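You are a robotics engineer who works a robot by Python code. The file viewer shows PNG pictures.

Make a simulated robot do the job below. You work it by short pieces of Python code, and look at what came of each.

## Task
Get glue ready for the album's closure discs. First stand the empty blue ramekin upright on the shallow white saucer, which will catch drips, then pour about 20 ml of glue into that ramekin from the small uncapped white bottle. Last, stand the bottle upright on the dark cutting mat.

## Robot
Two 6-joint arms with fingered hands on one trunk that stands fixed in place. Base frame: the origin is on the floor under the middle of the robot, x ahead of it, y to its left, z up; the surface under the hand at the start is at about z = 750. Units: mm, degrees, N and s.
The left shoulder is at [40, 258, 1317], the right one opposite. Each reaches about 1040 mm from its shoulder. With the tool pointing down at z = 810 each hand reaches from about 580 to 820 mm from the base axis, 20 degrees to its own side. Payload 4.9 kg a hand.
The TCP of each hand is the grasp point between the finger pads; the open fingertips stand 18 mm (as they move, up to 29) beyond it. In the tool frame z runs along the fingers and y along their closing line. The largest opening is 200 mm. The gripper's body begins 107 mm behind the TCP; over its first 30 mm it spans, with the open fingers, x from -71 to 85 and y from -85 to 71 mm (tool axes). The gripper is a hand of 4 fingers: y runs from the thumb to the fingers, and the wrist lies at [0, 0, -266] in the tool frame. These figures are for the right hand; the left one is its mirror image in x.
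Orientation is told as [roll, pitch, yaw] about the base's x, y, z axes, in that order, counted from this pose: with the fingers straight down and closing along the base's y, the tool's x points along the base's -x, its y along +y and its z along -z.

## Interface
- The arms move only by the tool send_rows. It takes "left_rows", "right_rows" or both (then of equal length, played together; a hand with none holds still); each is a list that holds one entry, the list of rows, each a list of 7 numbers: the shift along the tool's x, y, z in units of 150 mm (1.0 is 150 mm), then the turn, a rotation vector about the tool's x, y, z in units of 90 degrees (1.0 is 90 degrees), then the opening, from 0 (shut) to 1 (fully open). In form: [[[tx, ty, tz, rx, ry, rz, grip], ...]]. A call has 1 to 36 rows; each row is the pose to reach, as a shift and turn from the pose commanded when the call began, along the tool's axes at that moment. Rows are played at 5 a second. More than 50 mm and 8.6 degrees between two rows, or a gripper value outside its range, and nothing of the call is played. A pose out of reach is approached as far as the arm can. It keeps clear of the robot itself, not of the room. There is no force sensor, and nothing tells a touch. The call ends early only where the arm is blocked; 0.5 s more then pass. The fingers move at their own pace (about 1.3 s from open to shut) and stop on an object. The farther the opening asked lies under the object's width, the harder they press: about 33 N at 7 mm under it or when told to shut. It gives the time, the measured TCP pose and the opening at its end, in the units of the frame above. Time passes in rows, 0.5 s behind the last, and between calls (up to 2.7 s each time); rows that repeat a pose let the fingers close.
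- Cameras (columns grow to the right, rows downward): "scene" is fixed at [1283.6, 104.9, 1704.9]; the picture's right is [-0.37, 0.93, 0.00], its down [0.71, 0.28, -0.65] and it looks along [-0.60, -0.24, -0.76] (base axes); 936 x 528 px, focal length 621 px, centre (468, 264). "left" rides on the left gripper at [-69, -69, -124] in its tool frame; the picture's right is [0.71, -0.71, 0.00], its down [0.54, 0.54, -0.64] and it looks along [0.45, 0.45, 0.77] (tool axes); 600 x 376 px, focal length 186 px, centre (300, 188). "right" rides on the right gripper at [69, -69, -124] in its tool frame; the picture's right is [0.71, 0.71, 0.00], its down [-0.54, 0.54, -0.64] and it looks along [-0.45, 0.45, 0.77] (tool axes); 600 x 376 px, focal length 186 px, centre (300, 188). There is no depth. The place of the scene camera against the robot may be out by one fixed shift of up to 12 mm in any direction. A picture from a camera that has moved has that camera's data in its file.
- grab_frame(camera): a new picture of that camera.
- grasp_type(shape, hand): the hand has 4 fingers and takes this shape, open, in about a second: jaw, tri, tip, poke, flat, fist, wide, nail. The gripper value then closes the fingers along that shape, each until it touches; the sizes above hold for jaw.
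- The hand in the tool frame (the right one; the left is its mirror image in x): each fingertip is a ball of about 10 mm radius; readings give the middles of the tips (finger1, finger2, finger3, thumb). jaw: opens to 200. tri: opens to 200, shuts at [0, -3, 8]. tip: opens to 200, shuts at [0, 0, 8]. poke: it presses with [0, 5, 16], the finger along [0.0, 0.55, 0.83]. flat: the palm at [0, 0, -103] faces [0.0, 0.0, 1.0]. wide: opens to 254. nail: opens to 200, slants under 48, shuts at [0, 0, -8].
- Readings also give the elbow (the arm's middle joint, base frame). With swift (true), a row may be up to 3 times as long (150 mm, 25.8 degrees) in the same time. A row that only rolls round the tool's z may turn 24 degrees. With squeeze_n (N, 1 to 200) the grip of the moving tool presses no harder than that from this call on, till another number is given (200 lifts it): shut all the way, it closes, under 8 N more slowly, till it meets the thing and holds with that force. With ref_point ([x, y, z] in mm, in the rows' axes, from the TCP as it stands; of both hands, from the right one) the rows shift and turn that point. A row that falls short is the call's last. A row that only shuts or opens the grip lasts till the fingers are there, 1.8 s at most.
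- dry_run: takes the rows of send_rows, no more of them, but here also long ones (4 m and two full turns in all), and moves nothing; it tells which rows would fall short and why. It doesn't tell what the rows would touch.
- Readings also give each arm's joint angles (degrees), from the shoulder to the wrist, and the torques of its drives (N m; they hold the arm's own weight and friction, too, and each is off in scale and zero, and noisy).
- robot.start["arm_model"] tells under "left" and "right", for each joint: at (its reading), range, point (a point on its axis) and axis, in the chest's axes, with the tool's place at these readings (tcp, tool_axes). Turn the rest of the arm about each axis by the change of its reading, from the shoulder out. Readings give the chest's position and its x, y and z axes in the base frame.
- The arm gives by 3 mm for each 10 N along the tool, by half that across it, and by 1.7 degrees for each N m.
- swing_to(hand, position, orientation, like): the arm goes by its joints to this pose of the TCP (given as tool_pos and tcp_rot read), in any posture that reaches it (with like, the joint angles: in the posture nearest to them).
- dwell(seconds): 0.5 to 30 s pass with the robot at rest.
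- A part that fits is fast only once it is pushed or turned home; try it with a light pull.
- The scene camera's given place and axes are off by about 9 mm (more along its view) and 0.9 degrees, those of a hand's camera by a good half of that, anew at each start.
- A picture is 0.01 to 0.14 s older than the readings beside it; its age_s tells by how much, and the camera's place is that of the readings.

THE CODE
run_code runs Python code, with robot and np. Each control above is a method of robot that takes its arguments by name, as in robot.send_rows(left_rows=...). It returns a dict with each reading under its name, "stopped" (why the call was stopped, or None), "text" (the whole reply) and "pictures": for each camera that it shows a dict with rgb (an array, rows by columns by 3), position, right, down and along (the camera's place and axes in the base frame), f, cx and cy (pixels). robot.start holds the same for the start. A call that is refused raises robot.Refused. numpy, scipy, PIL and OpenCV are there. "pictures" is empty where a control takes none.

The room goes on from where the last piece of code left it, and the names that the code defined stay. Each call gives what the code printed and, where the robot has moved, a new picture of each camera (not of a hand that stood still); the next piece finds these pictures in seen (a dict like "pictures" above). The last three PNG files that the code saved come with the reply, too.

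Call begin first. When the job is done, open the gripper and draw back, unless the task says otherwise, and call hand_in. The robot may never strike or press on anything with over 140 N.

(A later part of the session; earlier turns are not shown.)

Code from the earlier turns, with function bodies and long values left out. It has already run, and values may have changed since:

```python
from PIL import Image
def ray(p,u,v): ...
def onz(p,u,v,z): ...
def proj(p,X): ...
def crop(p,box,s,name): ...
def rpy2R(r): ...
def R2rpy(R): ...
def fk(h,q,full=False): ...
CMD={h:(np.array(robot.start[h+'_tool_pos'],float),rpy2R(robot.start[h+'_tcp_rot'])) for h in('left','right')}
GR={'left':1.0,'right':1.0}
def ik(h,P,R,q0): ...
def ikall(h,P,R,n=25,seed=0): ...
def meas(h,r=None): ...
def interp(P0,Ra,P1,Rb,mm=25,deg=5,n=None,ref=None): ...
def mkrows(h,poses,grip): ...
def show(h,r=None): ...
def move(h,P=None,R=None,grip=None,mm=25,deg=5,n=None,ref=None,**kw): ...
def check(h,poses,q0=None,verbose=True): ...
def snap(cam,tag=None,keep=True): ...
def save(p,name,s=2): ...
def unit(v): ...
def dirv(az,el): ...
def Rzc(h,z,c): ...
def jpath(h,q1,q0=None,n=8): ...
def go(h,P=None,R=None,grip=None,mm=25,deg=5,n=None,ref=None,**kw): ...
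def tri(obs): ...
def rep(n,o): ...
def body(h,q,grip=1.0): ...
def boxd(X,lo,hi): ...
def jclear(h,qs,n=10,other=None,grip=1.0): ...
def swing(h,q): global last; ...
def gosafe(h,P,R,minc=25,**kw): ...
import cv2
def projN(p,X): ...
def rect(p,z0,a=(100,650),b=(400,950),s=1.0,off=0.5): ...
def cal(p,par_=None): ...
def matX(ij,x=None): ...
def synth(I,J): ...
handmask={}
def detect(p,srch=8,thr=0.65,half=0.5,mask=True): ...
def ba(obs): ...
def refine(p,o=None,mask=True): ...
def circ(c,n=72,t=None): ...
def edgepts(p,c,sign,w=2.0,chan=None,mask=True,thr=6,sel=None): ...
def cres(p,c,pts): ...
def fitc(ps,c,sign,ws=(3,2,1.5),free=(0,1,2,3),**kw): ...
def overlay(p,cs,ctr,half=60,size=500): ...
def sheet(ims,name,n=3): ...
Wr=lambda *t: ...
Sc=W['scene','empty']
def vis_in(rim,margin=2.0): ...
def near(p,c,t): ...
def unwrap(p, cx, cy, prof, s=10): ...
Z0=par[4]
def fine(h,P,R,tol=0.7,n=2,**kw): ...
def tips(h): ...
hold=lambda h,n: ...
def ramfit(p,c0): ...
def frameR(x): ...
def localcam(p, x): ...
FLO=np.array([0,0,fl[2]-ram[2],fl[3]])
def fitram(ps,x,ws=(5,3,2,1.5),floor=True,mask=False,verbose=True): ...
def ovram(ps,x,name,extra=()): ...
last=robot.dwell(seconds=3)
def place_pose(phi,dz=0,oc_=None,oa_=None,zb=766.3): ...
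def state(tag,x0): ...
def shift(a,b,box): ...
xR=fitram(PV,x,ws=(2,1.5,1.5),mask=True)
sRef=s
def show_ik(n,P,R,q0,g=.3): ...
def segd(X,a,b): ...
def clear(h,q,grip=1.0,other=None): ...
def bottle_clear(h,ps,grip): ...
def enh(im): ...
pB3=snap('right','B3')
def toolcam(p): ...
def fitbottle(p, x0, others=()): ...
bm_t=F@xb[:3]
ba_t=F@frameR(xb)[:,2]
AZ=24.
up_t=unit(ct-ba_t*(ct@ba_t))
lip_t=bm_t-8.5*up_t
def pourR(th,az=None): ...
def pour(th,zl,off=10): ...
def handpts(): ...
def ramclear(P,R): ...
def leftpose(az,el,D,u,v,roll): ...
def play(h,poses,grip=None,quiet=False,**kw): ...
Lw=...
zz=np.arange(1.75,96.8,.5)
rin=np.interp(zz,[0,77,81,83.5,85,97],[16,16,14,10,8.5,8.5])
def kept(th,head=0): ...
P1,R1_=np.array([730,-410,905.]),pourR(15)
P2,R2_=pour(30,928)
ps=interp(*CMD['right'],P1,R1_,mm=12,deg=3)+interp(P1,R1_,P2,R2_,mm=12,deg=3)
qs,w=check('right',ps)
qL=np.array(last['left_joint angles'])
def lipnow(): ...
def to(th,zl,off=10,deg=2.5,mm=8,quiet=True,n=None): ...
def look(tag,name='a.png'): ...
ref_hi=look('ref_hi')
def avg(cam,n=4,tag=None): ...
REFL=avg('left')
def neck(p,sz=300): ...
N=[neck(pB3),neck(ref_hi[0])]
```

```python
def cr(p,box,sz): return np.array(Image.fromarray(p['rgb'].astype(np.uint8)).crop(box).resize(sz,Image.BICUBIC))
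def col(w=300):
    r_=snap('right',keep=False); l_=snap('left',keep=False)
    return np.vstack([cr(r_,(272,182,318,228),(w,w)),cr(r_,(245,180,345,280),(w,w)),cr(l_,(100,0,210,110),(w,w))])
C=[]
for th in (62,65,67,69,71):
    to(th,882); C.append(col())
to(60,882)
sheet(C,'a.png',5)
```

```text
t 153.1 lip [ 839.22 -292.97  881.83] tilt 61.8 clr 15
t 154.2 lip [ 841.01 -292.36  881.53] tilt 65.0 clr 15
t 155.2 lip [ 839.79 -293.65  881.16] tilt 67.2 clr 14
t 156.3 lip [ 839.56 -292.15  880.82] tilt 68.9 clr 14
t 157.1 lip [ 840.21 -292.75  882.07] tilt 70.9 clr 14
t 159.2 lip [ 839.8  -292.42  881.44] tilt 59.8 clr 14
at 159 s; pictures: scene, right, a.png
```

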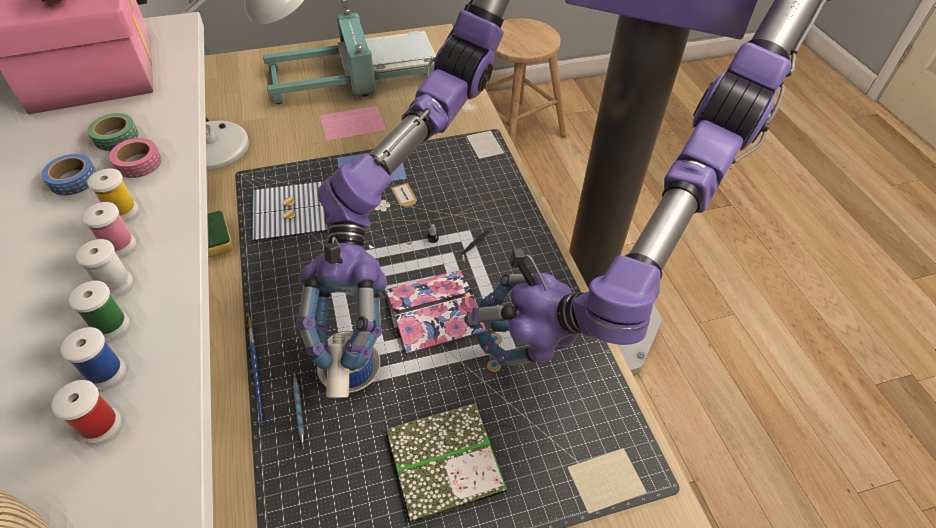

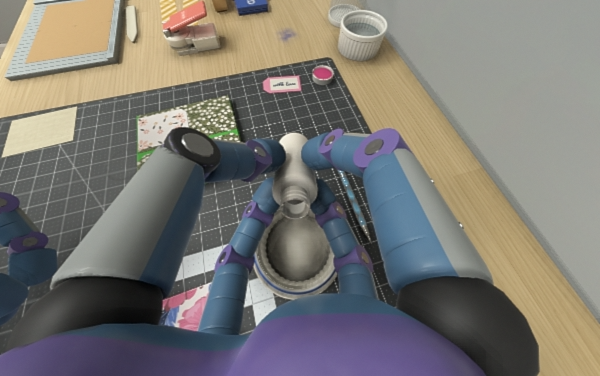

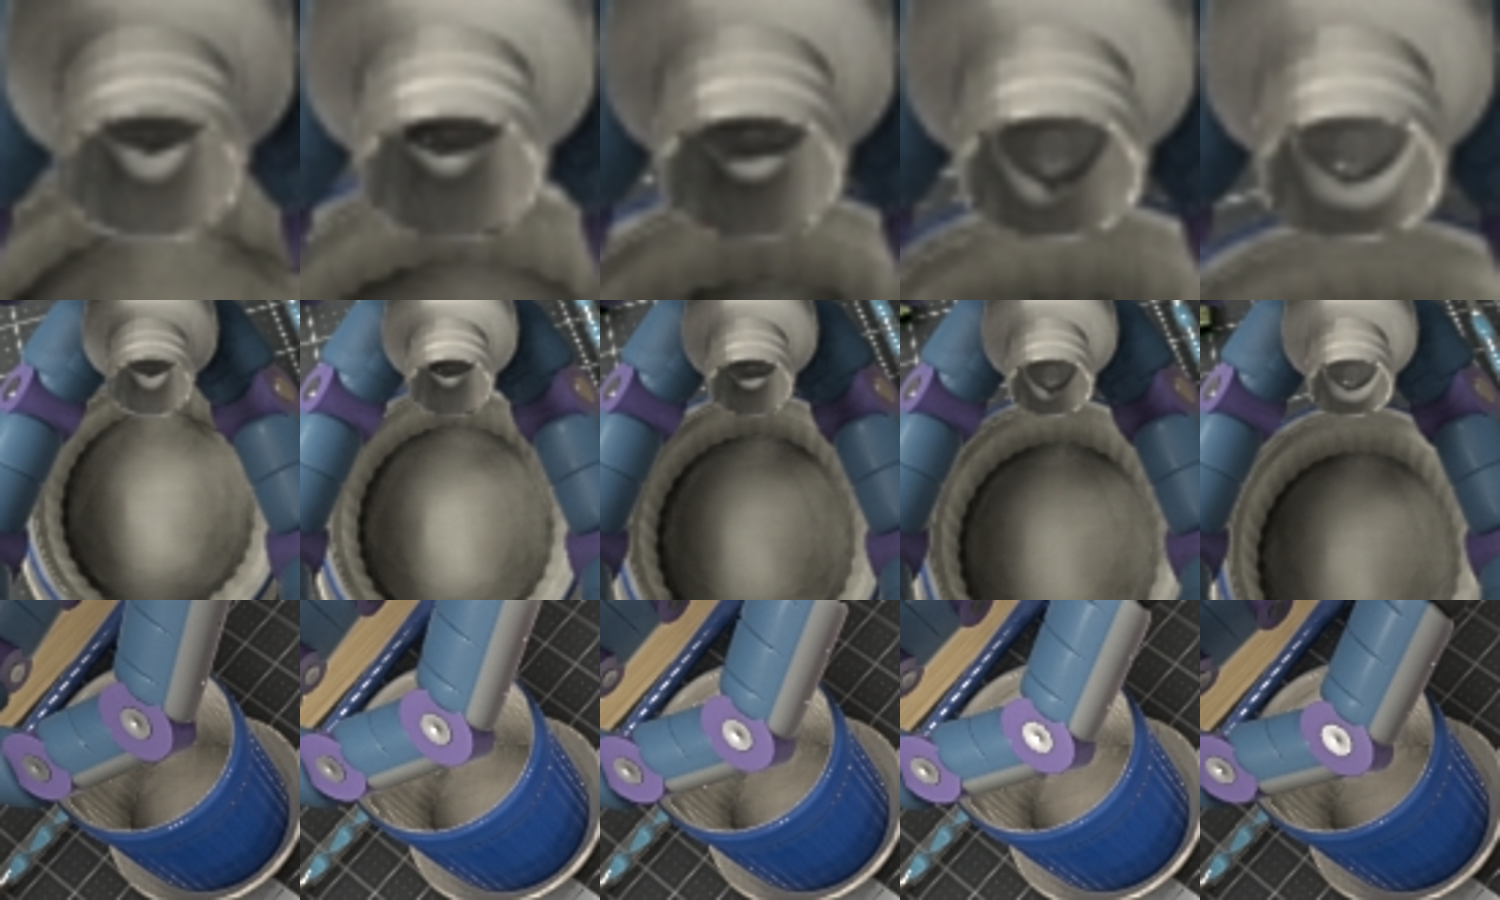

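```python
def col(w=260):
    r_=snap('right',keep=False); l_=snap('left',keep=False); s_=snap('scene',keep=False)
    return np.vstack([cr(r_,(272,182,318,228),(w,w)),cr(r_,(240,190,350,300),(w,w)),cr(l_,(100,0,210,110),(w,w))])
def wait(n):
    global last
    play('right',hold('right',n),quiet=True)
C=[]
to(71,882)
for th in (72.5,74,75,76):
    to(th,882,n=2); wait(3); C.append(col())
wait(8); C.append(col())
to(62,882); wait(3); C.append(col())
sheet(C,'a.png',6)
```

```text
t 162.8 lip [ 840.18 -292.42  880.47] tilt 71.0 clr 13
t 163.5 lip [ 839.86 -292.84  881.71] tilt 72.3 clr 14
t 165.8 lip [ 840.39 -292.75  882.77] tilt 74.0 clr 14
t 167.8 lip [ 840.57 -292.64  882.79] tilt 74.8 clr 14
t 169.9 lip [ 838.63 -293.5   881.99] tilt 76.0 clr 13
t 175.0 lip [ 839.85 -291.64  882.04] tilt 62.1 clr 15
at 176 s; pictures: scene, a.png
```

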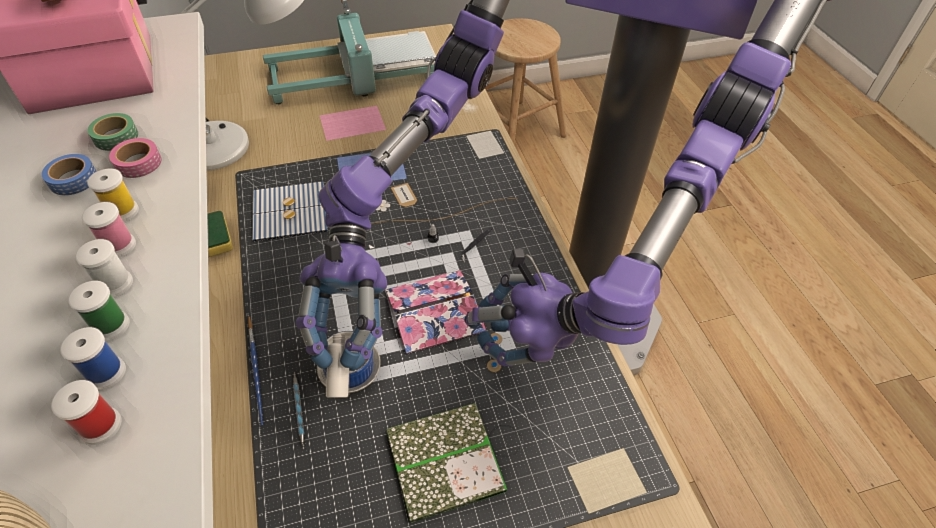

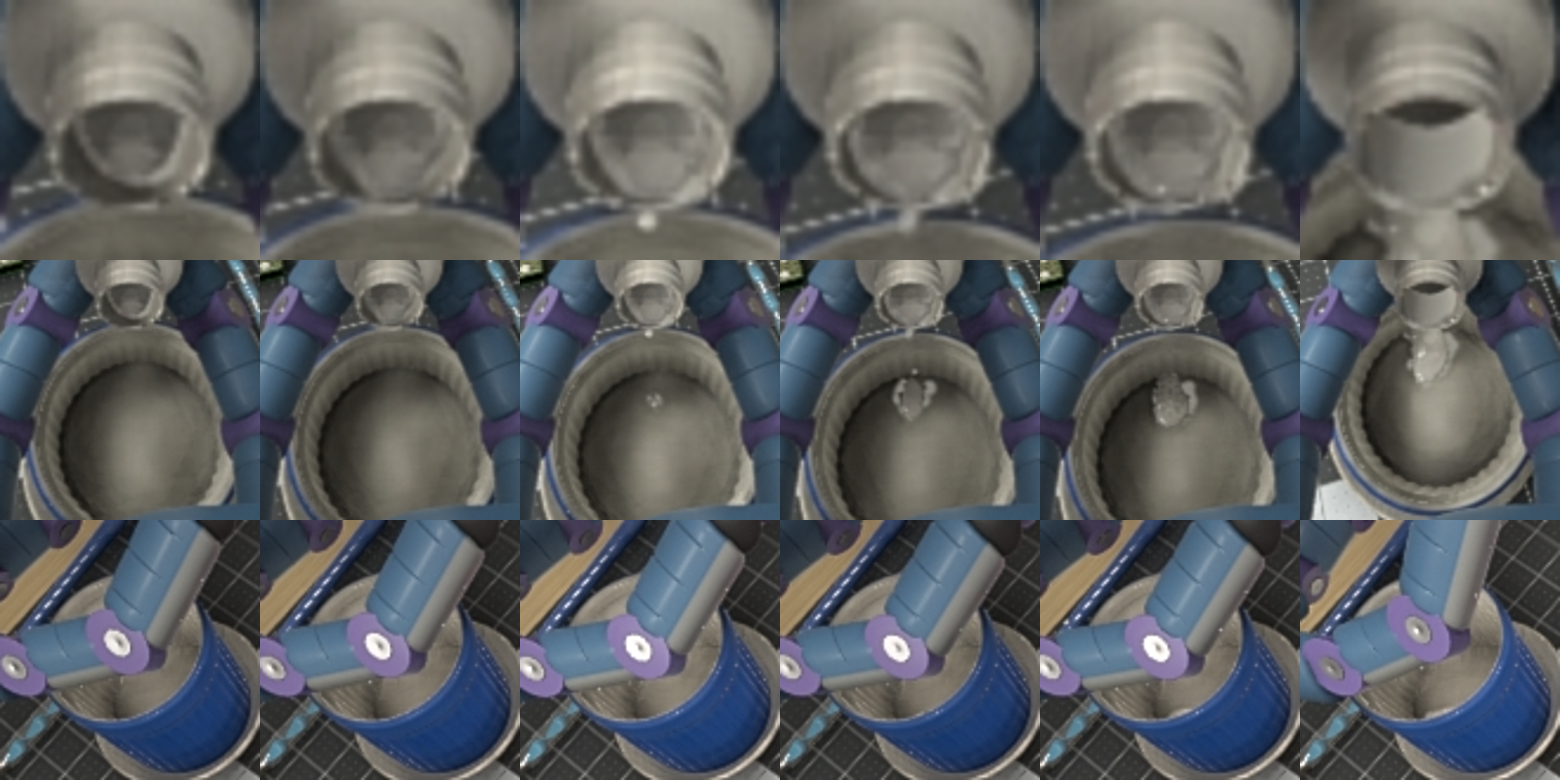

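```python
r_=snap('right','pud'); rc=cal(r_)
def floorview(p,z=None,half=48,s=6):
    z=xR[2]+FLO[2] if z is None else z
    A,B=np.meshgrid(np.arange(-half,half,1/s),np.arange(-half,half,1/s))
    X=np.r_[xR[:2]+[1.15,0.1],z]+A[...,None]*dirv(AZ-90,0)-B[...,None]*dirv(AZ,0)
    uv=projN(p,X)[0]
    im=cv2.remap(np.clip(p['rgb'],0,255).astype(np.uint8),(uv[...,0]-.5).astype(np.float32),(uv[...,1]-.5).astype(np.float32),cv2.INTER_CUBIC)
    c=half*s
    for t in np.radians(np.arange(0,360,10)): cv2.circle(im,(int(c+38.6*s*np.cos(t)),int(c+38.6*s*np.sin(t))),1,(0,255,0),-1)
    for k in range(-3,4): cv2.circle(im,(c,c+k*10*s),2,(255,0,0),-1)
    return im
to(55,925,off=0)
r2=snap('right','pud2'); l2=avg('left'); s2=snap('scene','pud2')
sheet([floorview(rc),floorview(cal(r2)),floorview(cal(s2))],'a.png')
sheet([cr(REFL,(100,0,220,120),(600,600)),cr(l2,(100,0,220,120),(600,600))],'b.png',2)
```

```text
t 178.9 lip [ 830.65 -295.58  925.16] tilt 55.1 clr 53
at 180 s; pictures: scene, right, a.png, b.png
```

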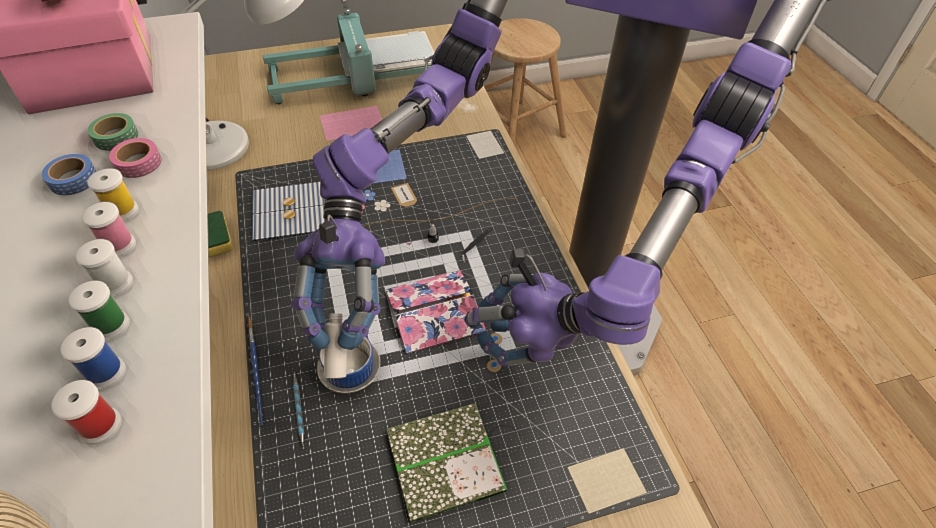

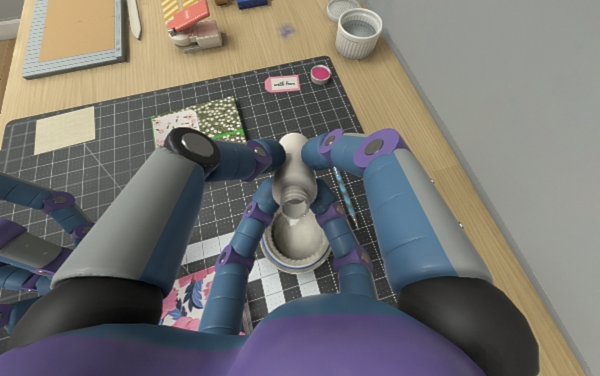

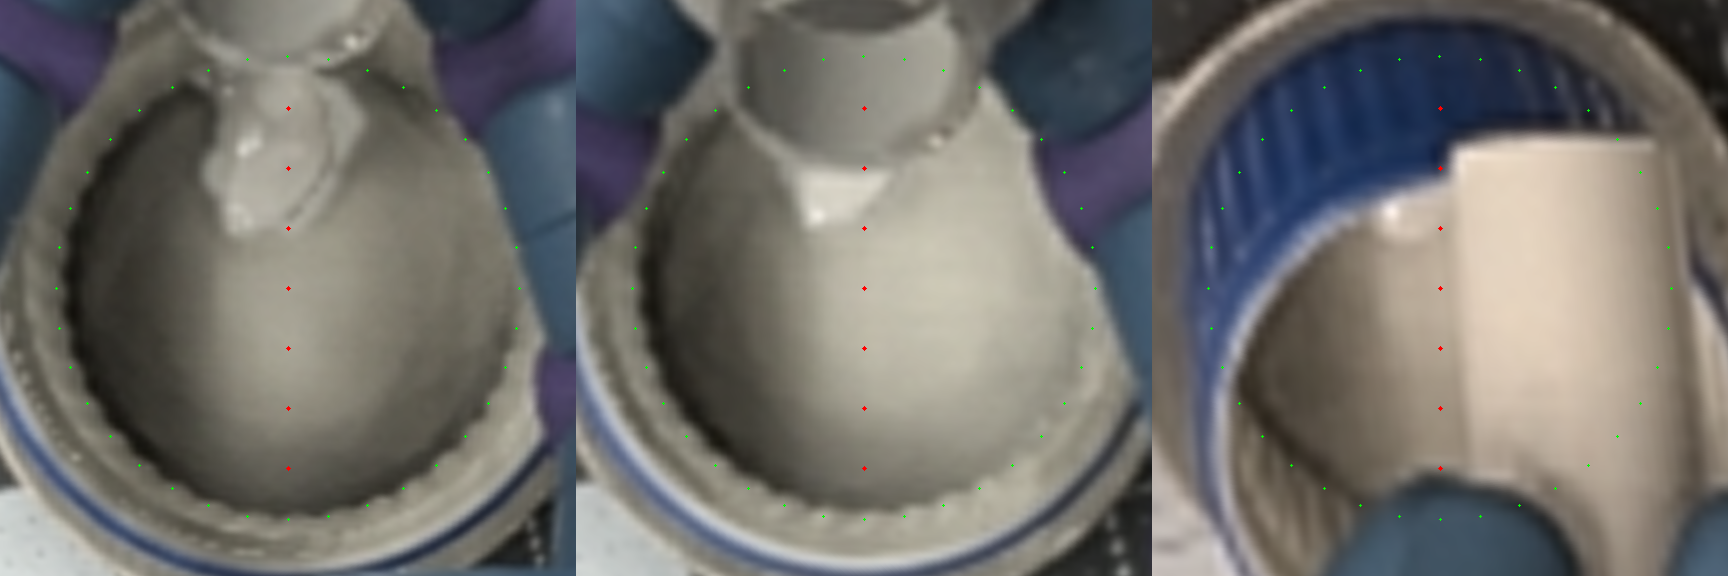

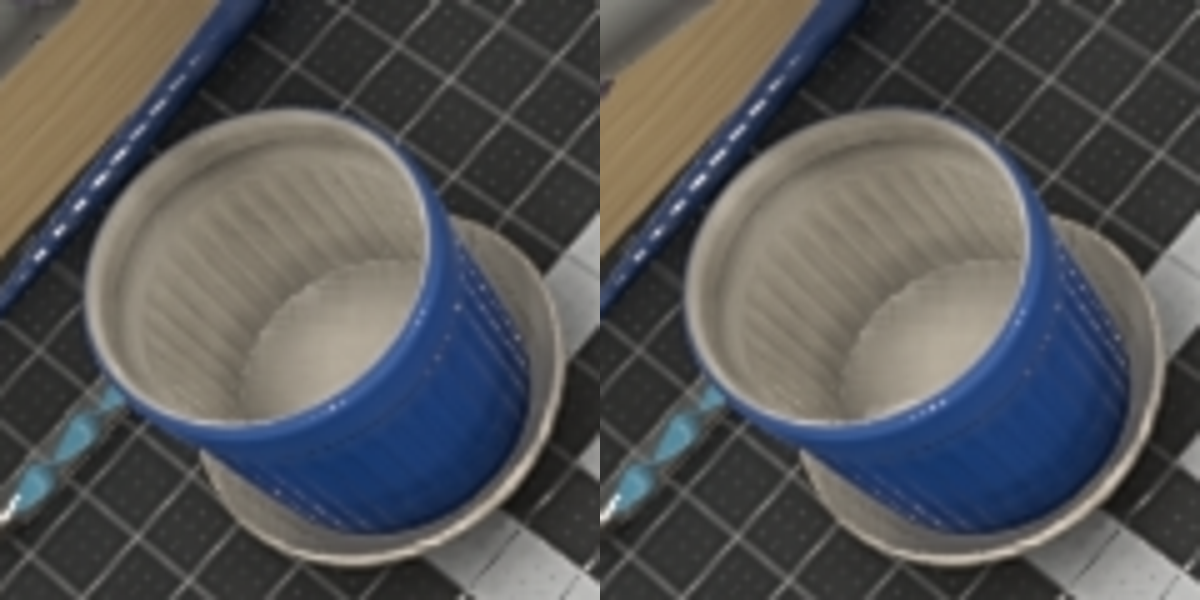

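```python
OFF=-4
print(ramclear(*pour(80,882,OFF)),ramclear(*pour(84,883,OFF)))
to(62,882,OFF); to(74,882,OFF)
C=[]
to(77,882,OFF,n=2); C.append(col())
to(80,882,OFF,n=3); C.append(col())
for i in range(3): wait(7); C.append(col()); print(last['clock'])
to(66,882,OFF,deg=3); wait(5); C.append(col())
sheet(C,'a.png',6)
```

```text
11.89375143288149 11.551728149184441
t 182.8 lip [ 827.11 -298.23  882.18] tilt 62.0 clr 15
t 184.5 lip [ 826.29 -297.86  881.04] tilt 74.3 clr 13
t 185.2 lip [ 827.75 -297.95  880.47] tilt 77.0 clr 12
t 187.0 lip [ 827.1  -298.73  881.73] tilt 80.1 clr 12
189.0
191.0
193.0
t 195.0 lip [ 826.28 -298.72  880.91] tilt 65.9 clr 15
at 197 s; pictures: scene, right, a.png
```

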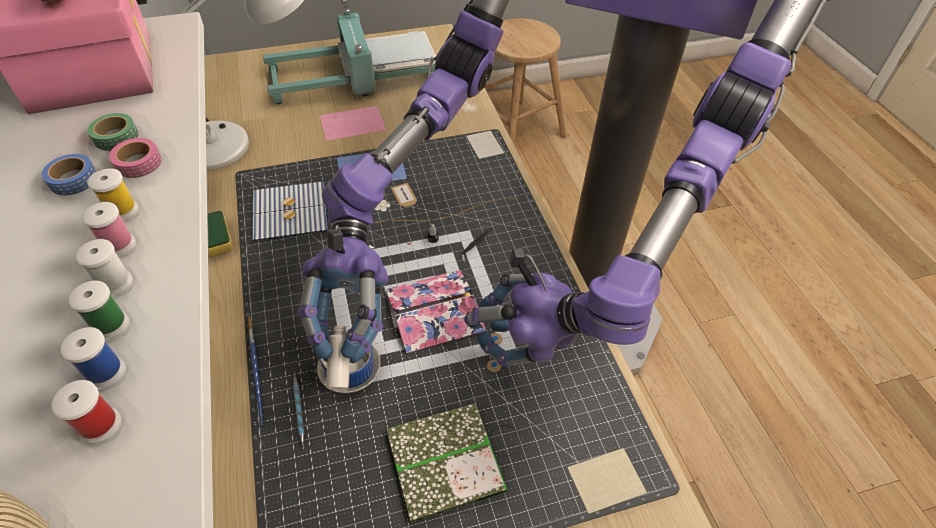

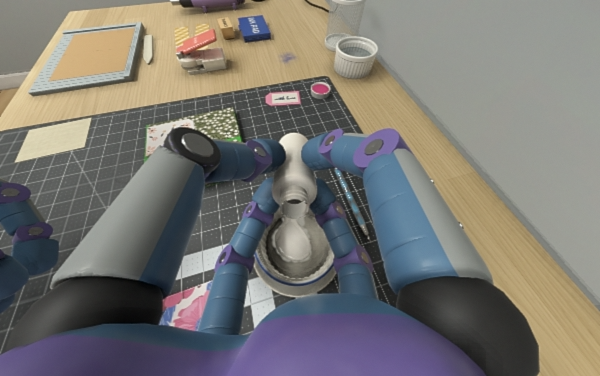

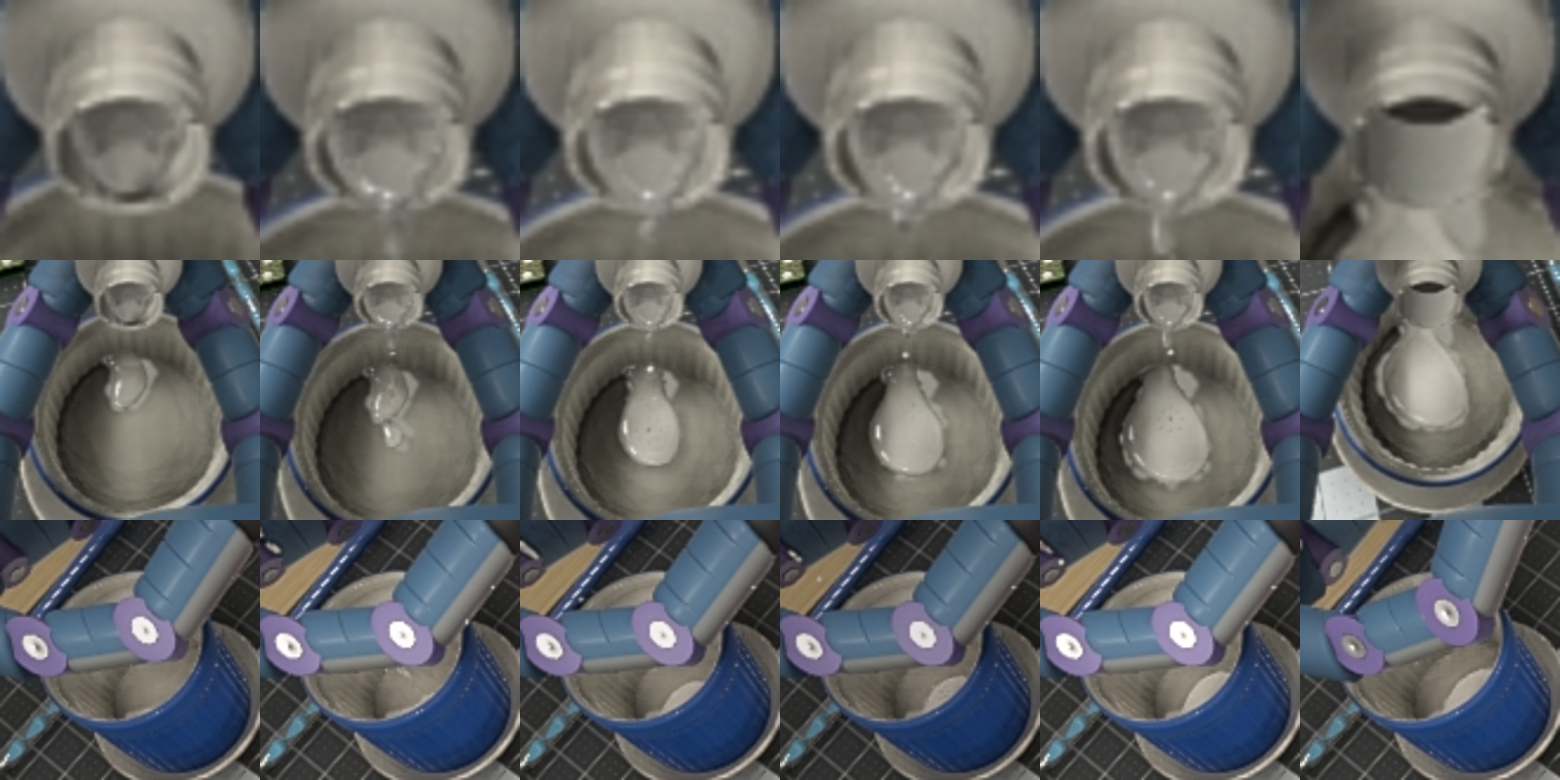

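```python
last=robot.dwell(seconds=4)
pf=snap('right','pud3'); 
C=[]
for th in (73,74.5,75.5,76.5,77.5):
    to(th,882,OFF); wait(9); C.append(col())
to(66,882,OFF,deg=3)
sheet(C,'a.png',5)
sheet([floorview(cal(pf)),floorview(cal(snap('right','pud4')))],'b.png',2)
```

```text
t 202.6 lip [ 826.92 -299.22  880.94] tilt 72.9 clr 13
t 206.0 lip [ 828.88 -298.45  881.76] tilt 74.5 clr 14
t 209.1 lip [ 826.46 -298.76  881.39] tilt 75.5 clr 13
t 212.0 lip [ 827.4  -298.56  881.53] tilt 76.4 clr 13
t 215.1 lip [ 827.45 -298.56  881.12] tilt 77.4 clr 12
t 218.9 lip [ 825.67 -299.3   880.99] tilt 66.3 clr 15
at 220 s; pictures: scene, a.png, b.png
```

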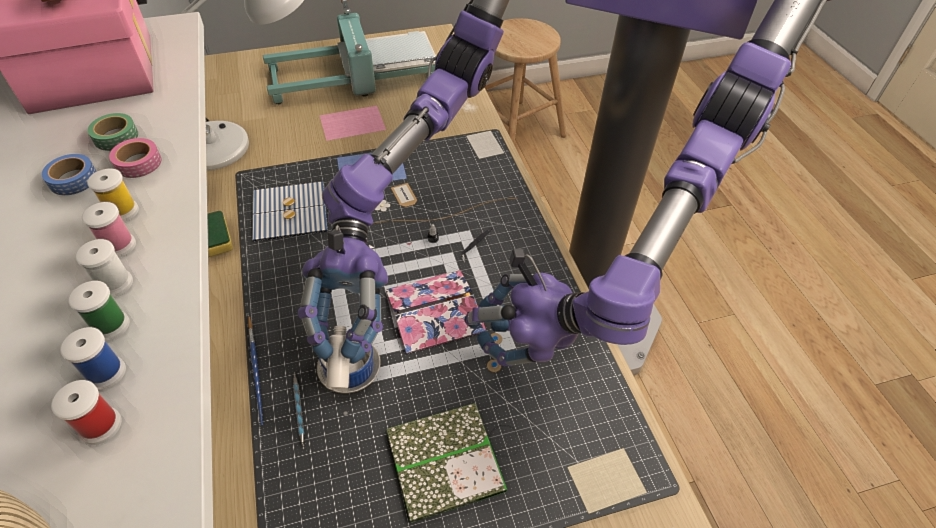

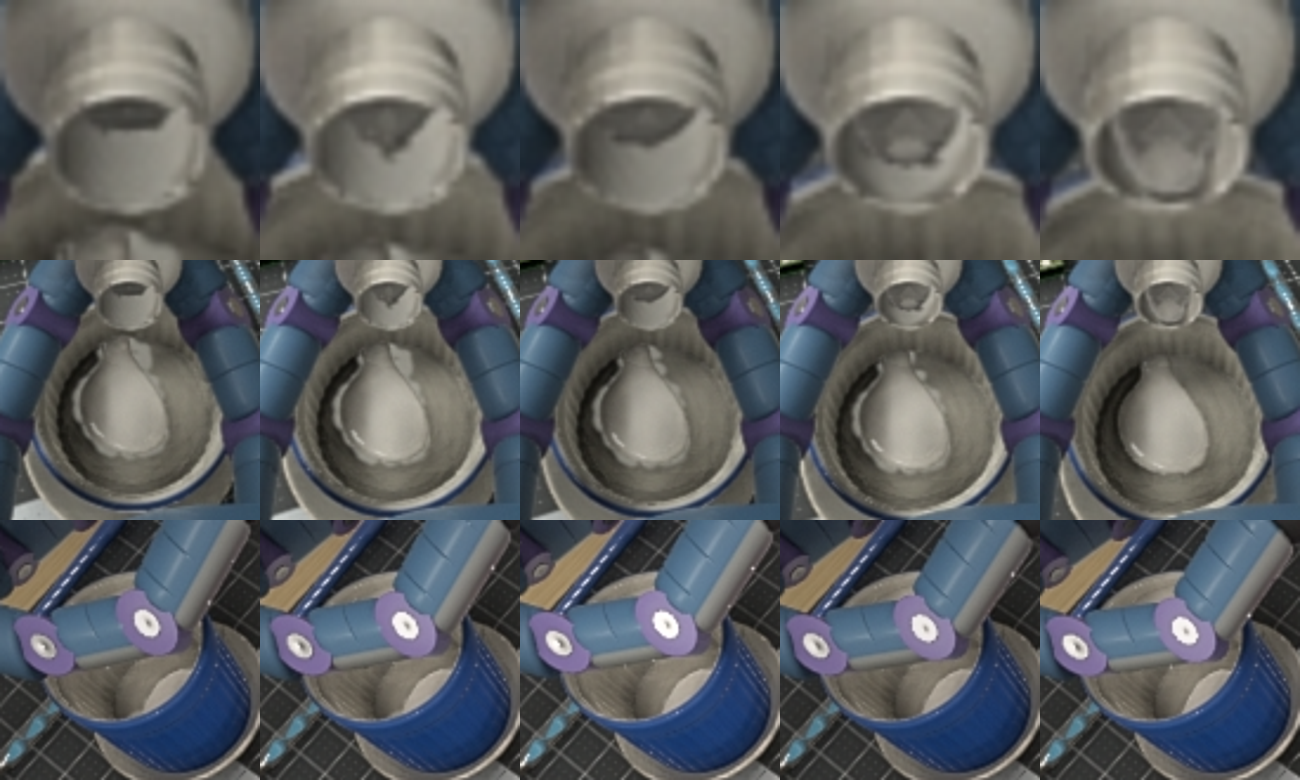

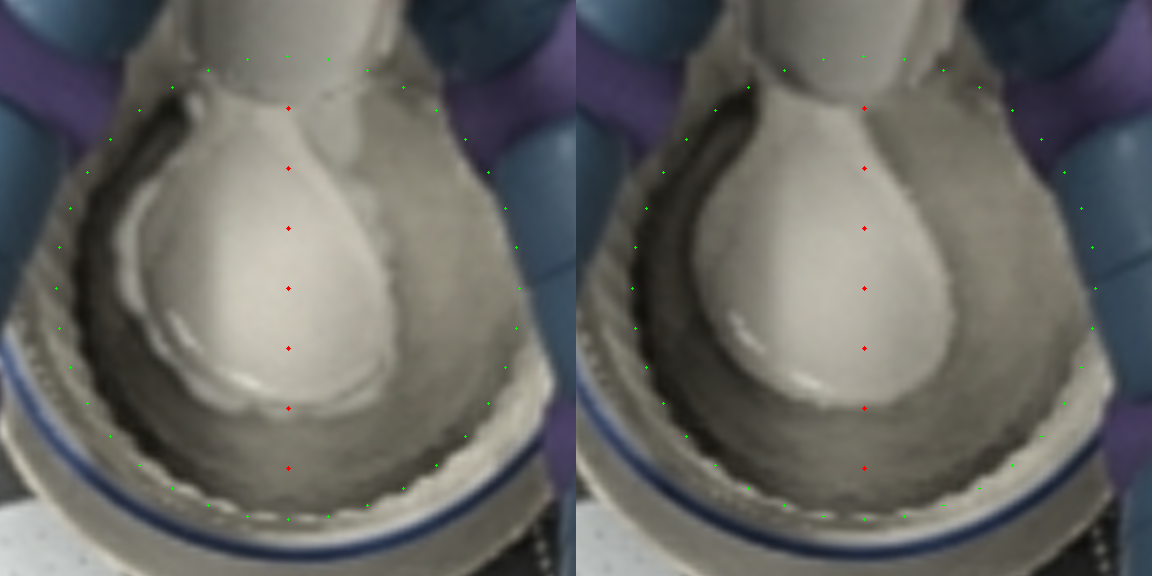

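```python
sN=avg('scene',4)
box=(290,340,410,450)
sheet([cr(sRef,box,(600,550)),cr(s2,box,(600,550)),cr(sN,box,(600,550))],'a.png')
print(onz(Sc,346,413,Z0))
r_=avg('right',3); lN=avg('left',3)
sheet([cr(r_,(200,60,400,200),(900,630)),cr(lN,(20,0,220,140),(900,630))],'b.png',2)
```

```text
[ 903.36 -264.03  751.2 ]
at 222 s; pictures: a.png, b.png
```

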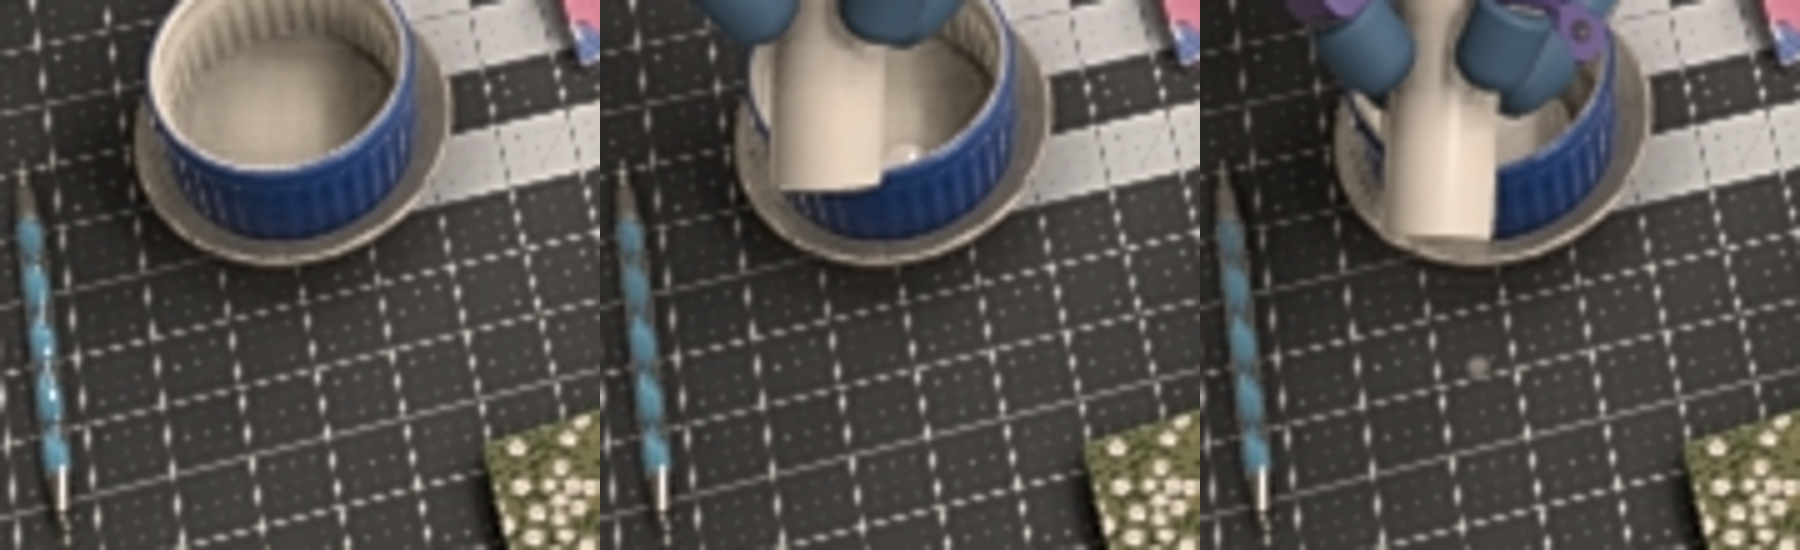

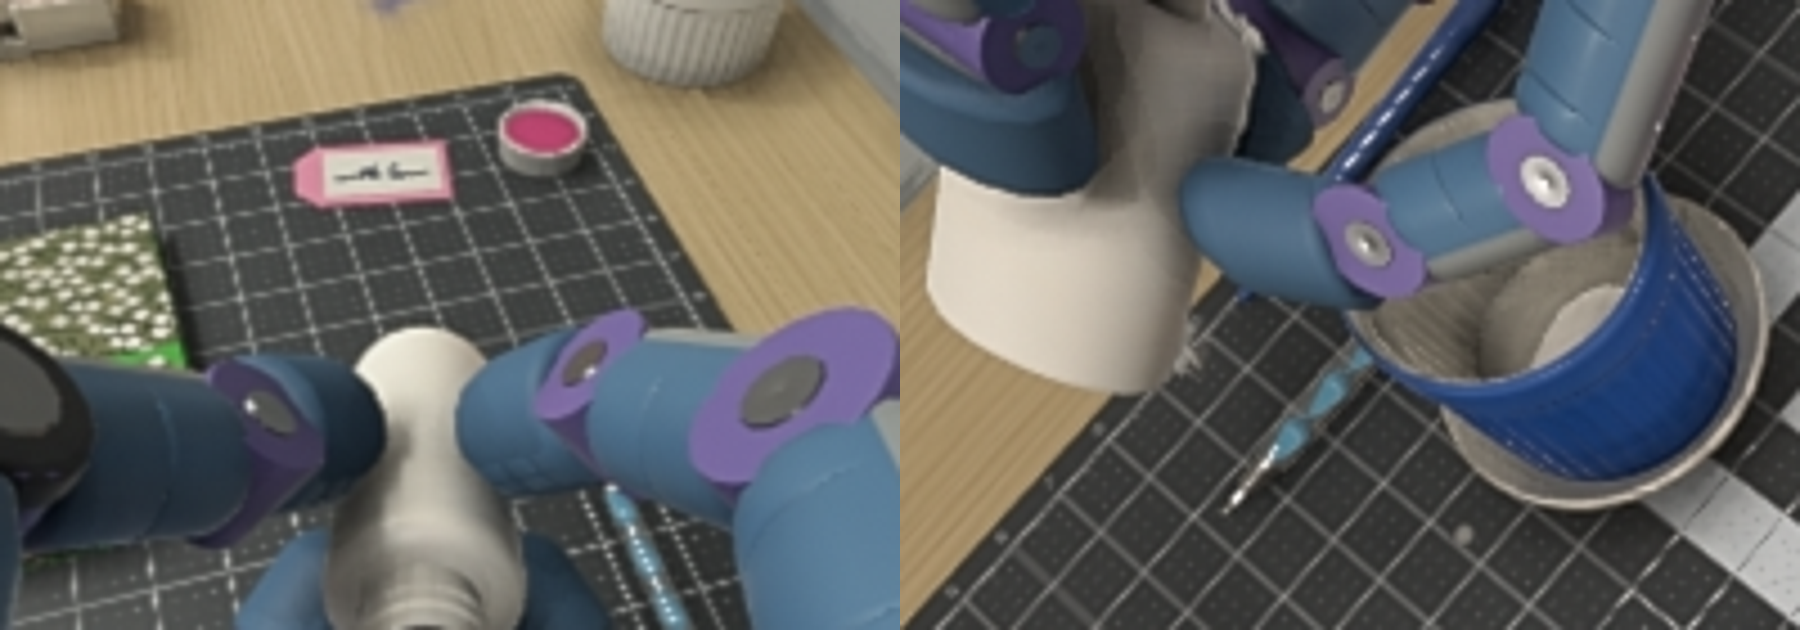

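```python
P,R=pour(50,912,-31)
ps=interp(*CMD['right'],*pour(62,900,-25),ref=lip_t,n=3); ps+=interp(*ps[-1],P,R,ref=lip_t,n=4)
print([round(ramclear(*x)) for x in ps]); qs,w=check('right',ps)
if w<.5 and min(ramclear(*x) for x in ps)>9: play('right',ps)
Pm,Rm=meas('right'); print('base low edge',Pm+Rm@(bm_t-96.8*ba_t-17*up_t),lipnow())
last=robot.dwell(seconds=3)
r_=avg('right',3); lN=avg('left',3); sN=avg('scene',3)
sheet([cr(r_,(225,150,365,290),(600,600)),cr(lN,(40,0,220,180),(600,600)),cr(sN,(290,320,410,440),(600,600))],'a.png')
```

```text
[22, 27, 31, 29, 27, 26, 25]
worst 0.0 maxstep 5.6 min [ 24.  12.   0.  66.  52. -64.  97.] max [ 28.  13.   0.  74.  65. -42. 121.] end [ 28.  12.   0.  74.  52. -64. 121.] elbow [ 239. -339. 1010.]
right t 223.3 pos [ 829.1 -295.5  896.2] rpy [-41.5, 35.4, 144.2] err [-0.88 -0.36 -0.27] [ 0.05 -0.29  0.17] w 34.7 q [27.7, 12.5, 0.0, 73.6, 52.4, -63.8, 120.4] stop None
base low edge [ 864.5  -281.05  843.18] (array([ 801.49, -309.23,  911.58]), np.float64(50.27943186125776))
at 226 s; pictures: scene, right, a.png
```

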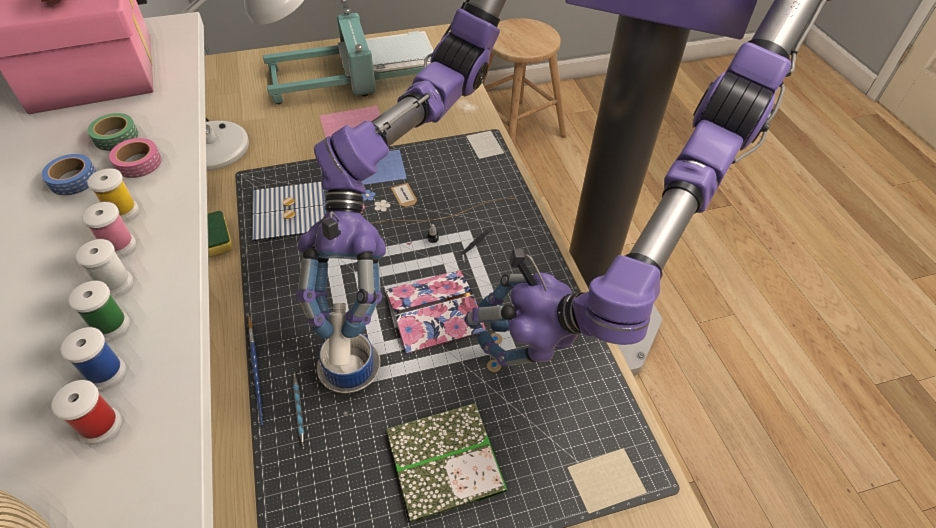

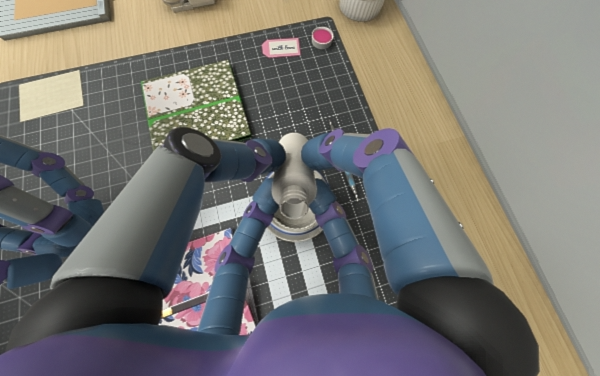

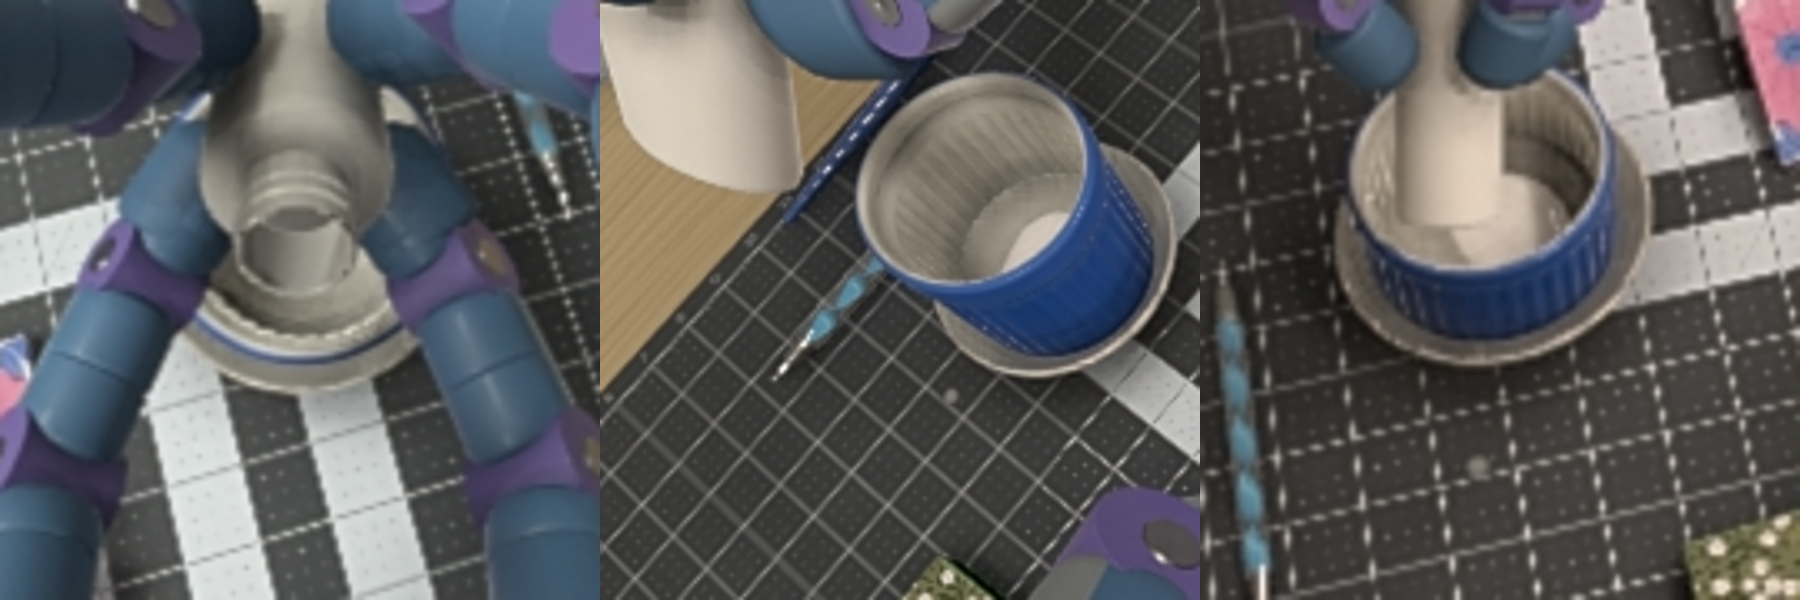

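```python
last=robot.dwell(seconds=4)
lN=avg('left',5); sN=avg('scene',5)
to(64,905,-12)
rN=avg('right',3); 
to(50,912,-31)
m=np.zeros((376,600),np.uint8); m[:135]=1; handmask['left']=m
Lc=refine(lN); xL=fitram([Lc],xR,ws=(1.5,1.5),floor=False)
def refine_r(p):
    return refine(p)
Rc=refine(rN)
def floorview2(p,x,z=0,half=45,s=7,lo=40,gain=1.5):
    A,B=np.meshgrid(np.arange(-half,half,1/s),np.arange(-half,half,1/s))
    X=np.array([0,0,FLO[2]+z])+A[...,None]*dirv(AZ-90,0)-B[...,None]*dirv(AZ,0)
    uv=projN(localcam(p,x),X)[0]
    im=cv2.remap(np.clip((p['rgb']-lo)*gain,0,255).astype(np.uint8),(uv[...,0]-.5).astype(np.float32),(uv[...,1]-.5).astype(np.float32),cv2.INTER_CUBIC)
    c=half*s
    for t in np.radians(np.arange(0,360,10)): cv2.circle(im,(int(c+38.6*s*np.cos(t)),int(c+38.6*s*np.sin(t))),1,(0,255,0),-1)
    for k in range(-3,4):
        for j in range(-3,4): cv2.circle(im,(c+j*10*s,c+k*10*s),1,(255,0,0),-1)
    return im
sheet([floorview2(Rc,xR,2),floorview2(Lc,xR),floorview2(cal(sN),xR)],'a.png')
print(Rc['position'],Lc['position'])
```

```text
t 232.0 lip [ 819.66 -301.67  905.13] tilt 64.0 clr 39
t 234.4 lip [ 801.85 -309.21  911.4 ] tilt 49.9 clr 24
ram [ 830.6  -295.34  815.3     0.14   -1.76] axis [-0.03 -0.    1.  ] [72, 27] 0.12
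[ 784.35 -314.87 1027.97] [685.64 -63.37 998.79]
at 235 s; pictures: scene, a.png
```

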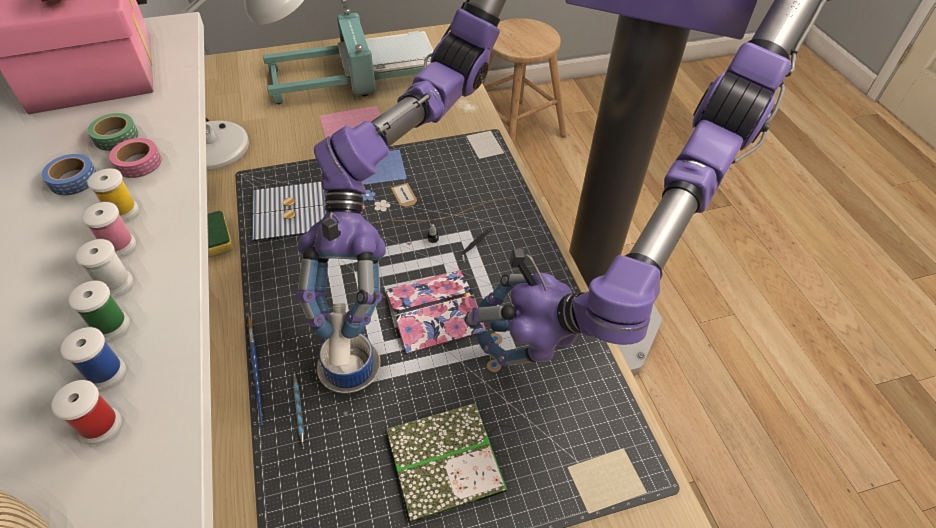

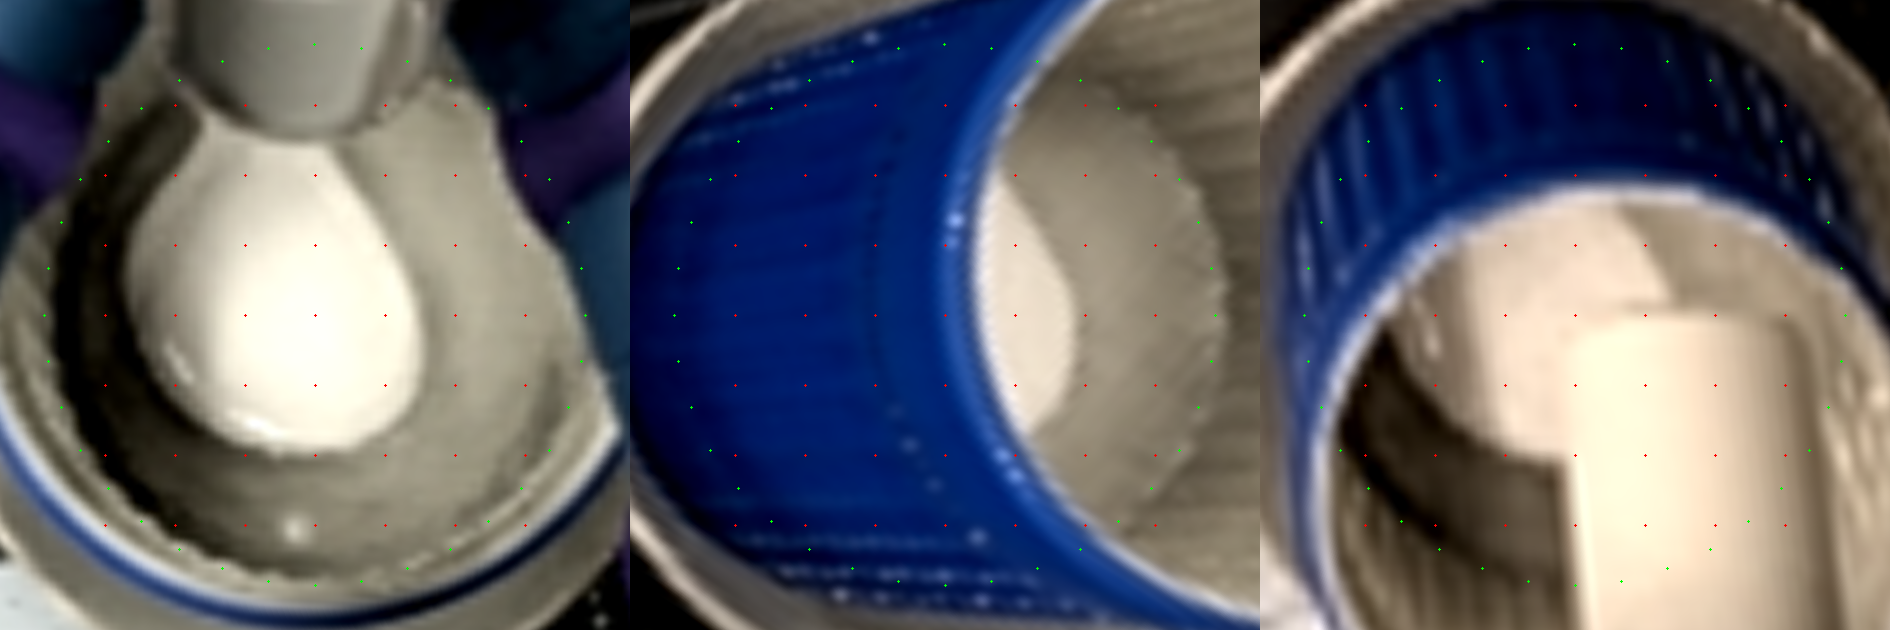

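```python
def col(w=260):
    r_=snap('right',keep=False); l_=snap('left',keep=False)
    return np.vstack([cr(r_,(272,182,318,228),(w,w)),cr(r_,(235,190,355,310),(w,w)),cr(l_,(30,0,210,180),(w,w))])
OFF=-8
def rest():
    ps=interp(*CMD['right'],*pour(70,886,-14),ref=lip_t,deg=4); ps+=interp(*ps[-1],*pour(62,900,-25),ref=lip_t,n=3); ps+=interp(*ps[-1],*pour(50,912,-31),ref=lip_t,n=4)
    assert min(ramclear(*x) for x in ps)>9
    play('right',ps,quiet=True); print('rest',last['clock'])
to(64,895,-16); to(74,884,OFF)
C=[]
to(84,884,OFF,deg=3); C.append(col())
for i in range(3): wait(5); C.append(col()); print(last['clock'])
rest(); C.append(col())
last=robot.dwell(seconds=6); C.append(col())
sheet(C,'a.png',6)
```

```text
t 239.2 lip [ 815.31 -302.04  894.57] tilt 63.9 clr 28
t 240.7 lip [ 822.97 -298.62  881.98] tilt 74.2 clr 14
t 242.0 lip [ 823.08 -299.34  882.02] tilt 83.8 clr 11
243.4
244.9
246.4
rest 249.5
at 256 s; pictures: scene, a.png
```

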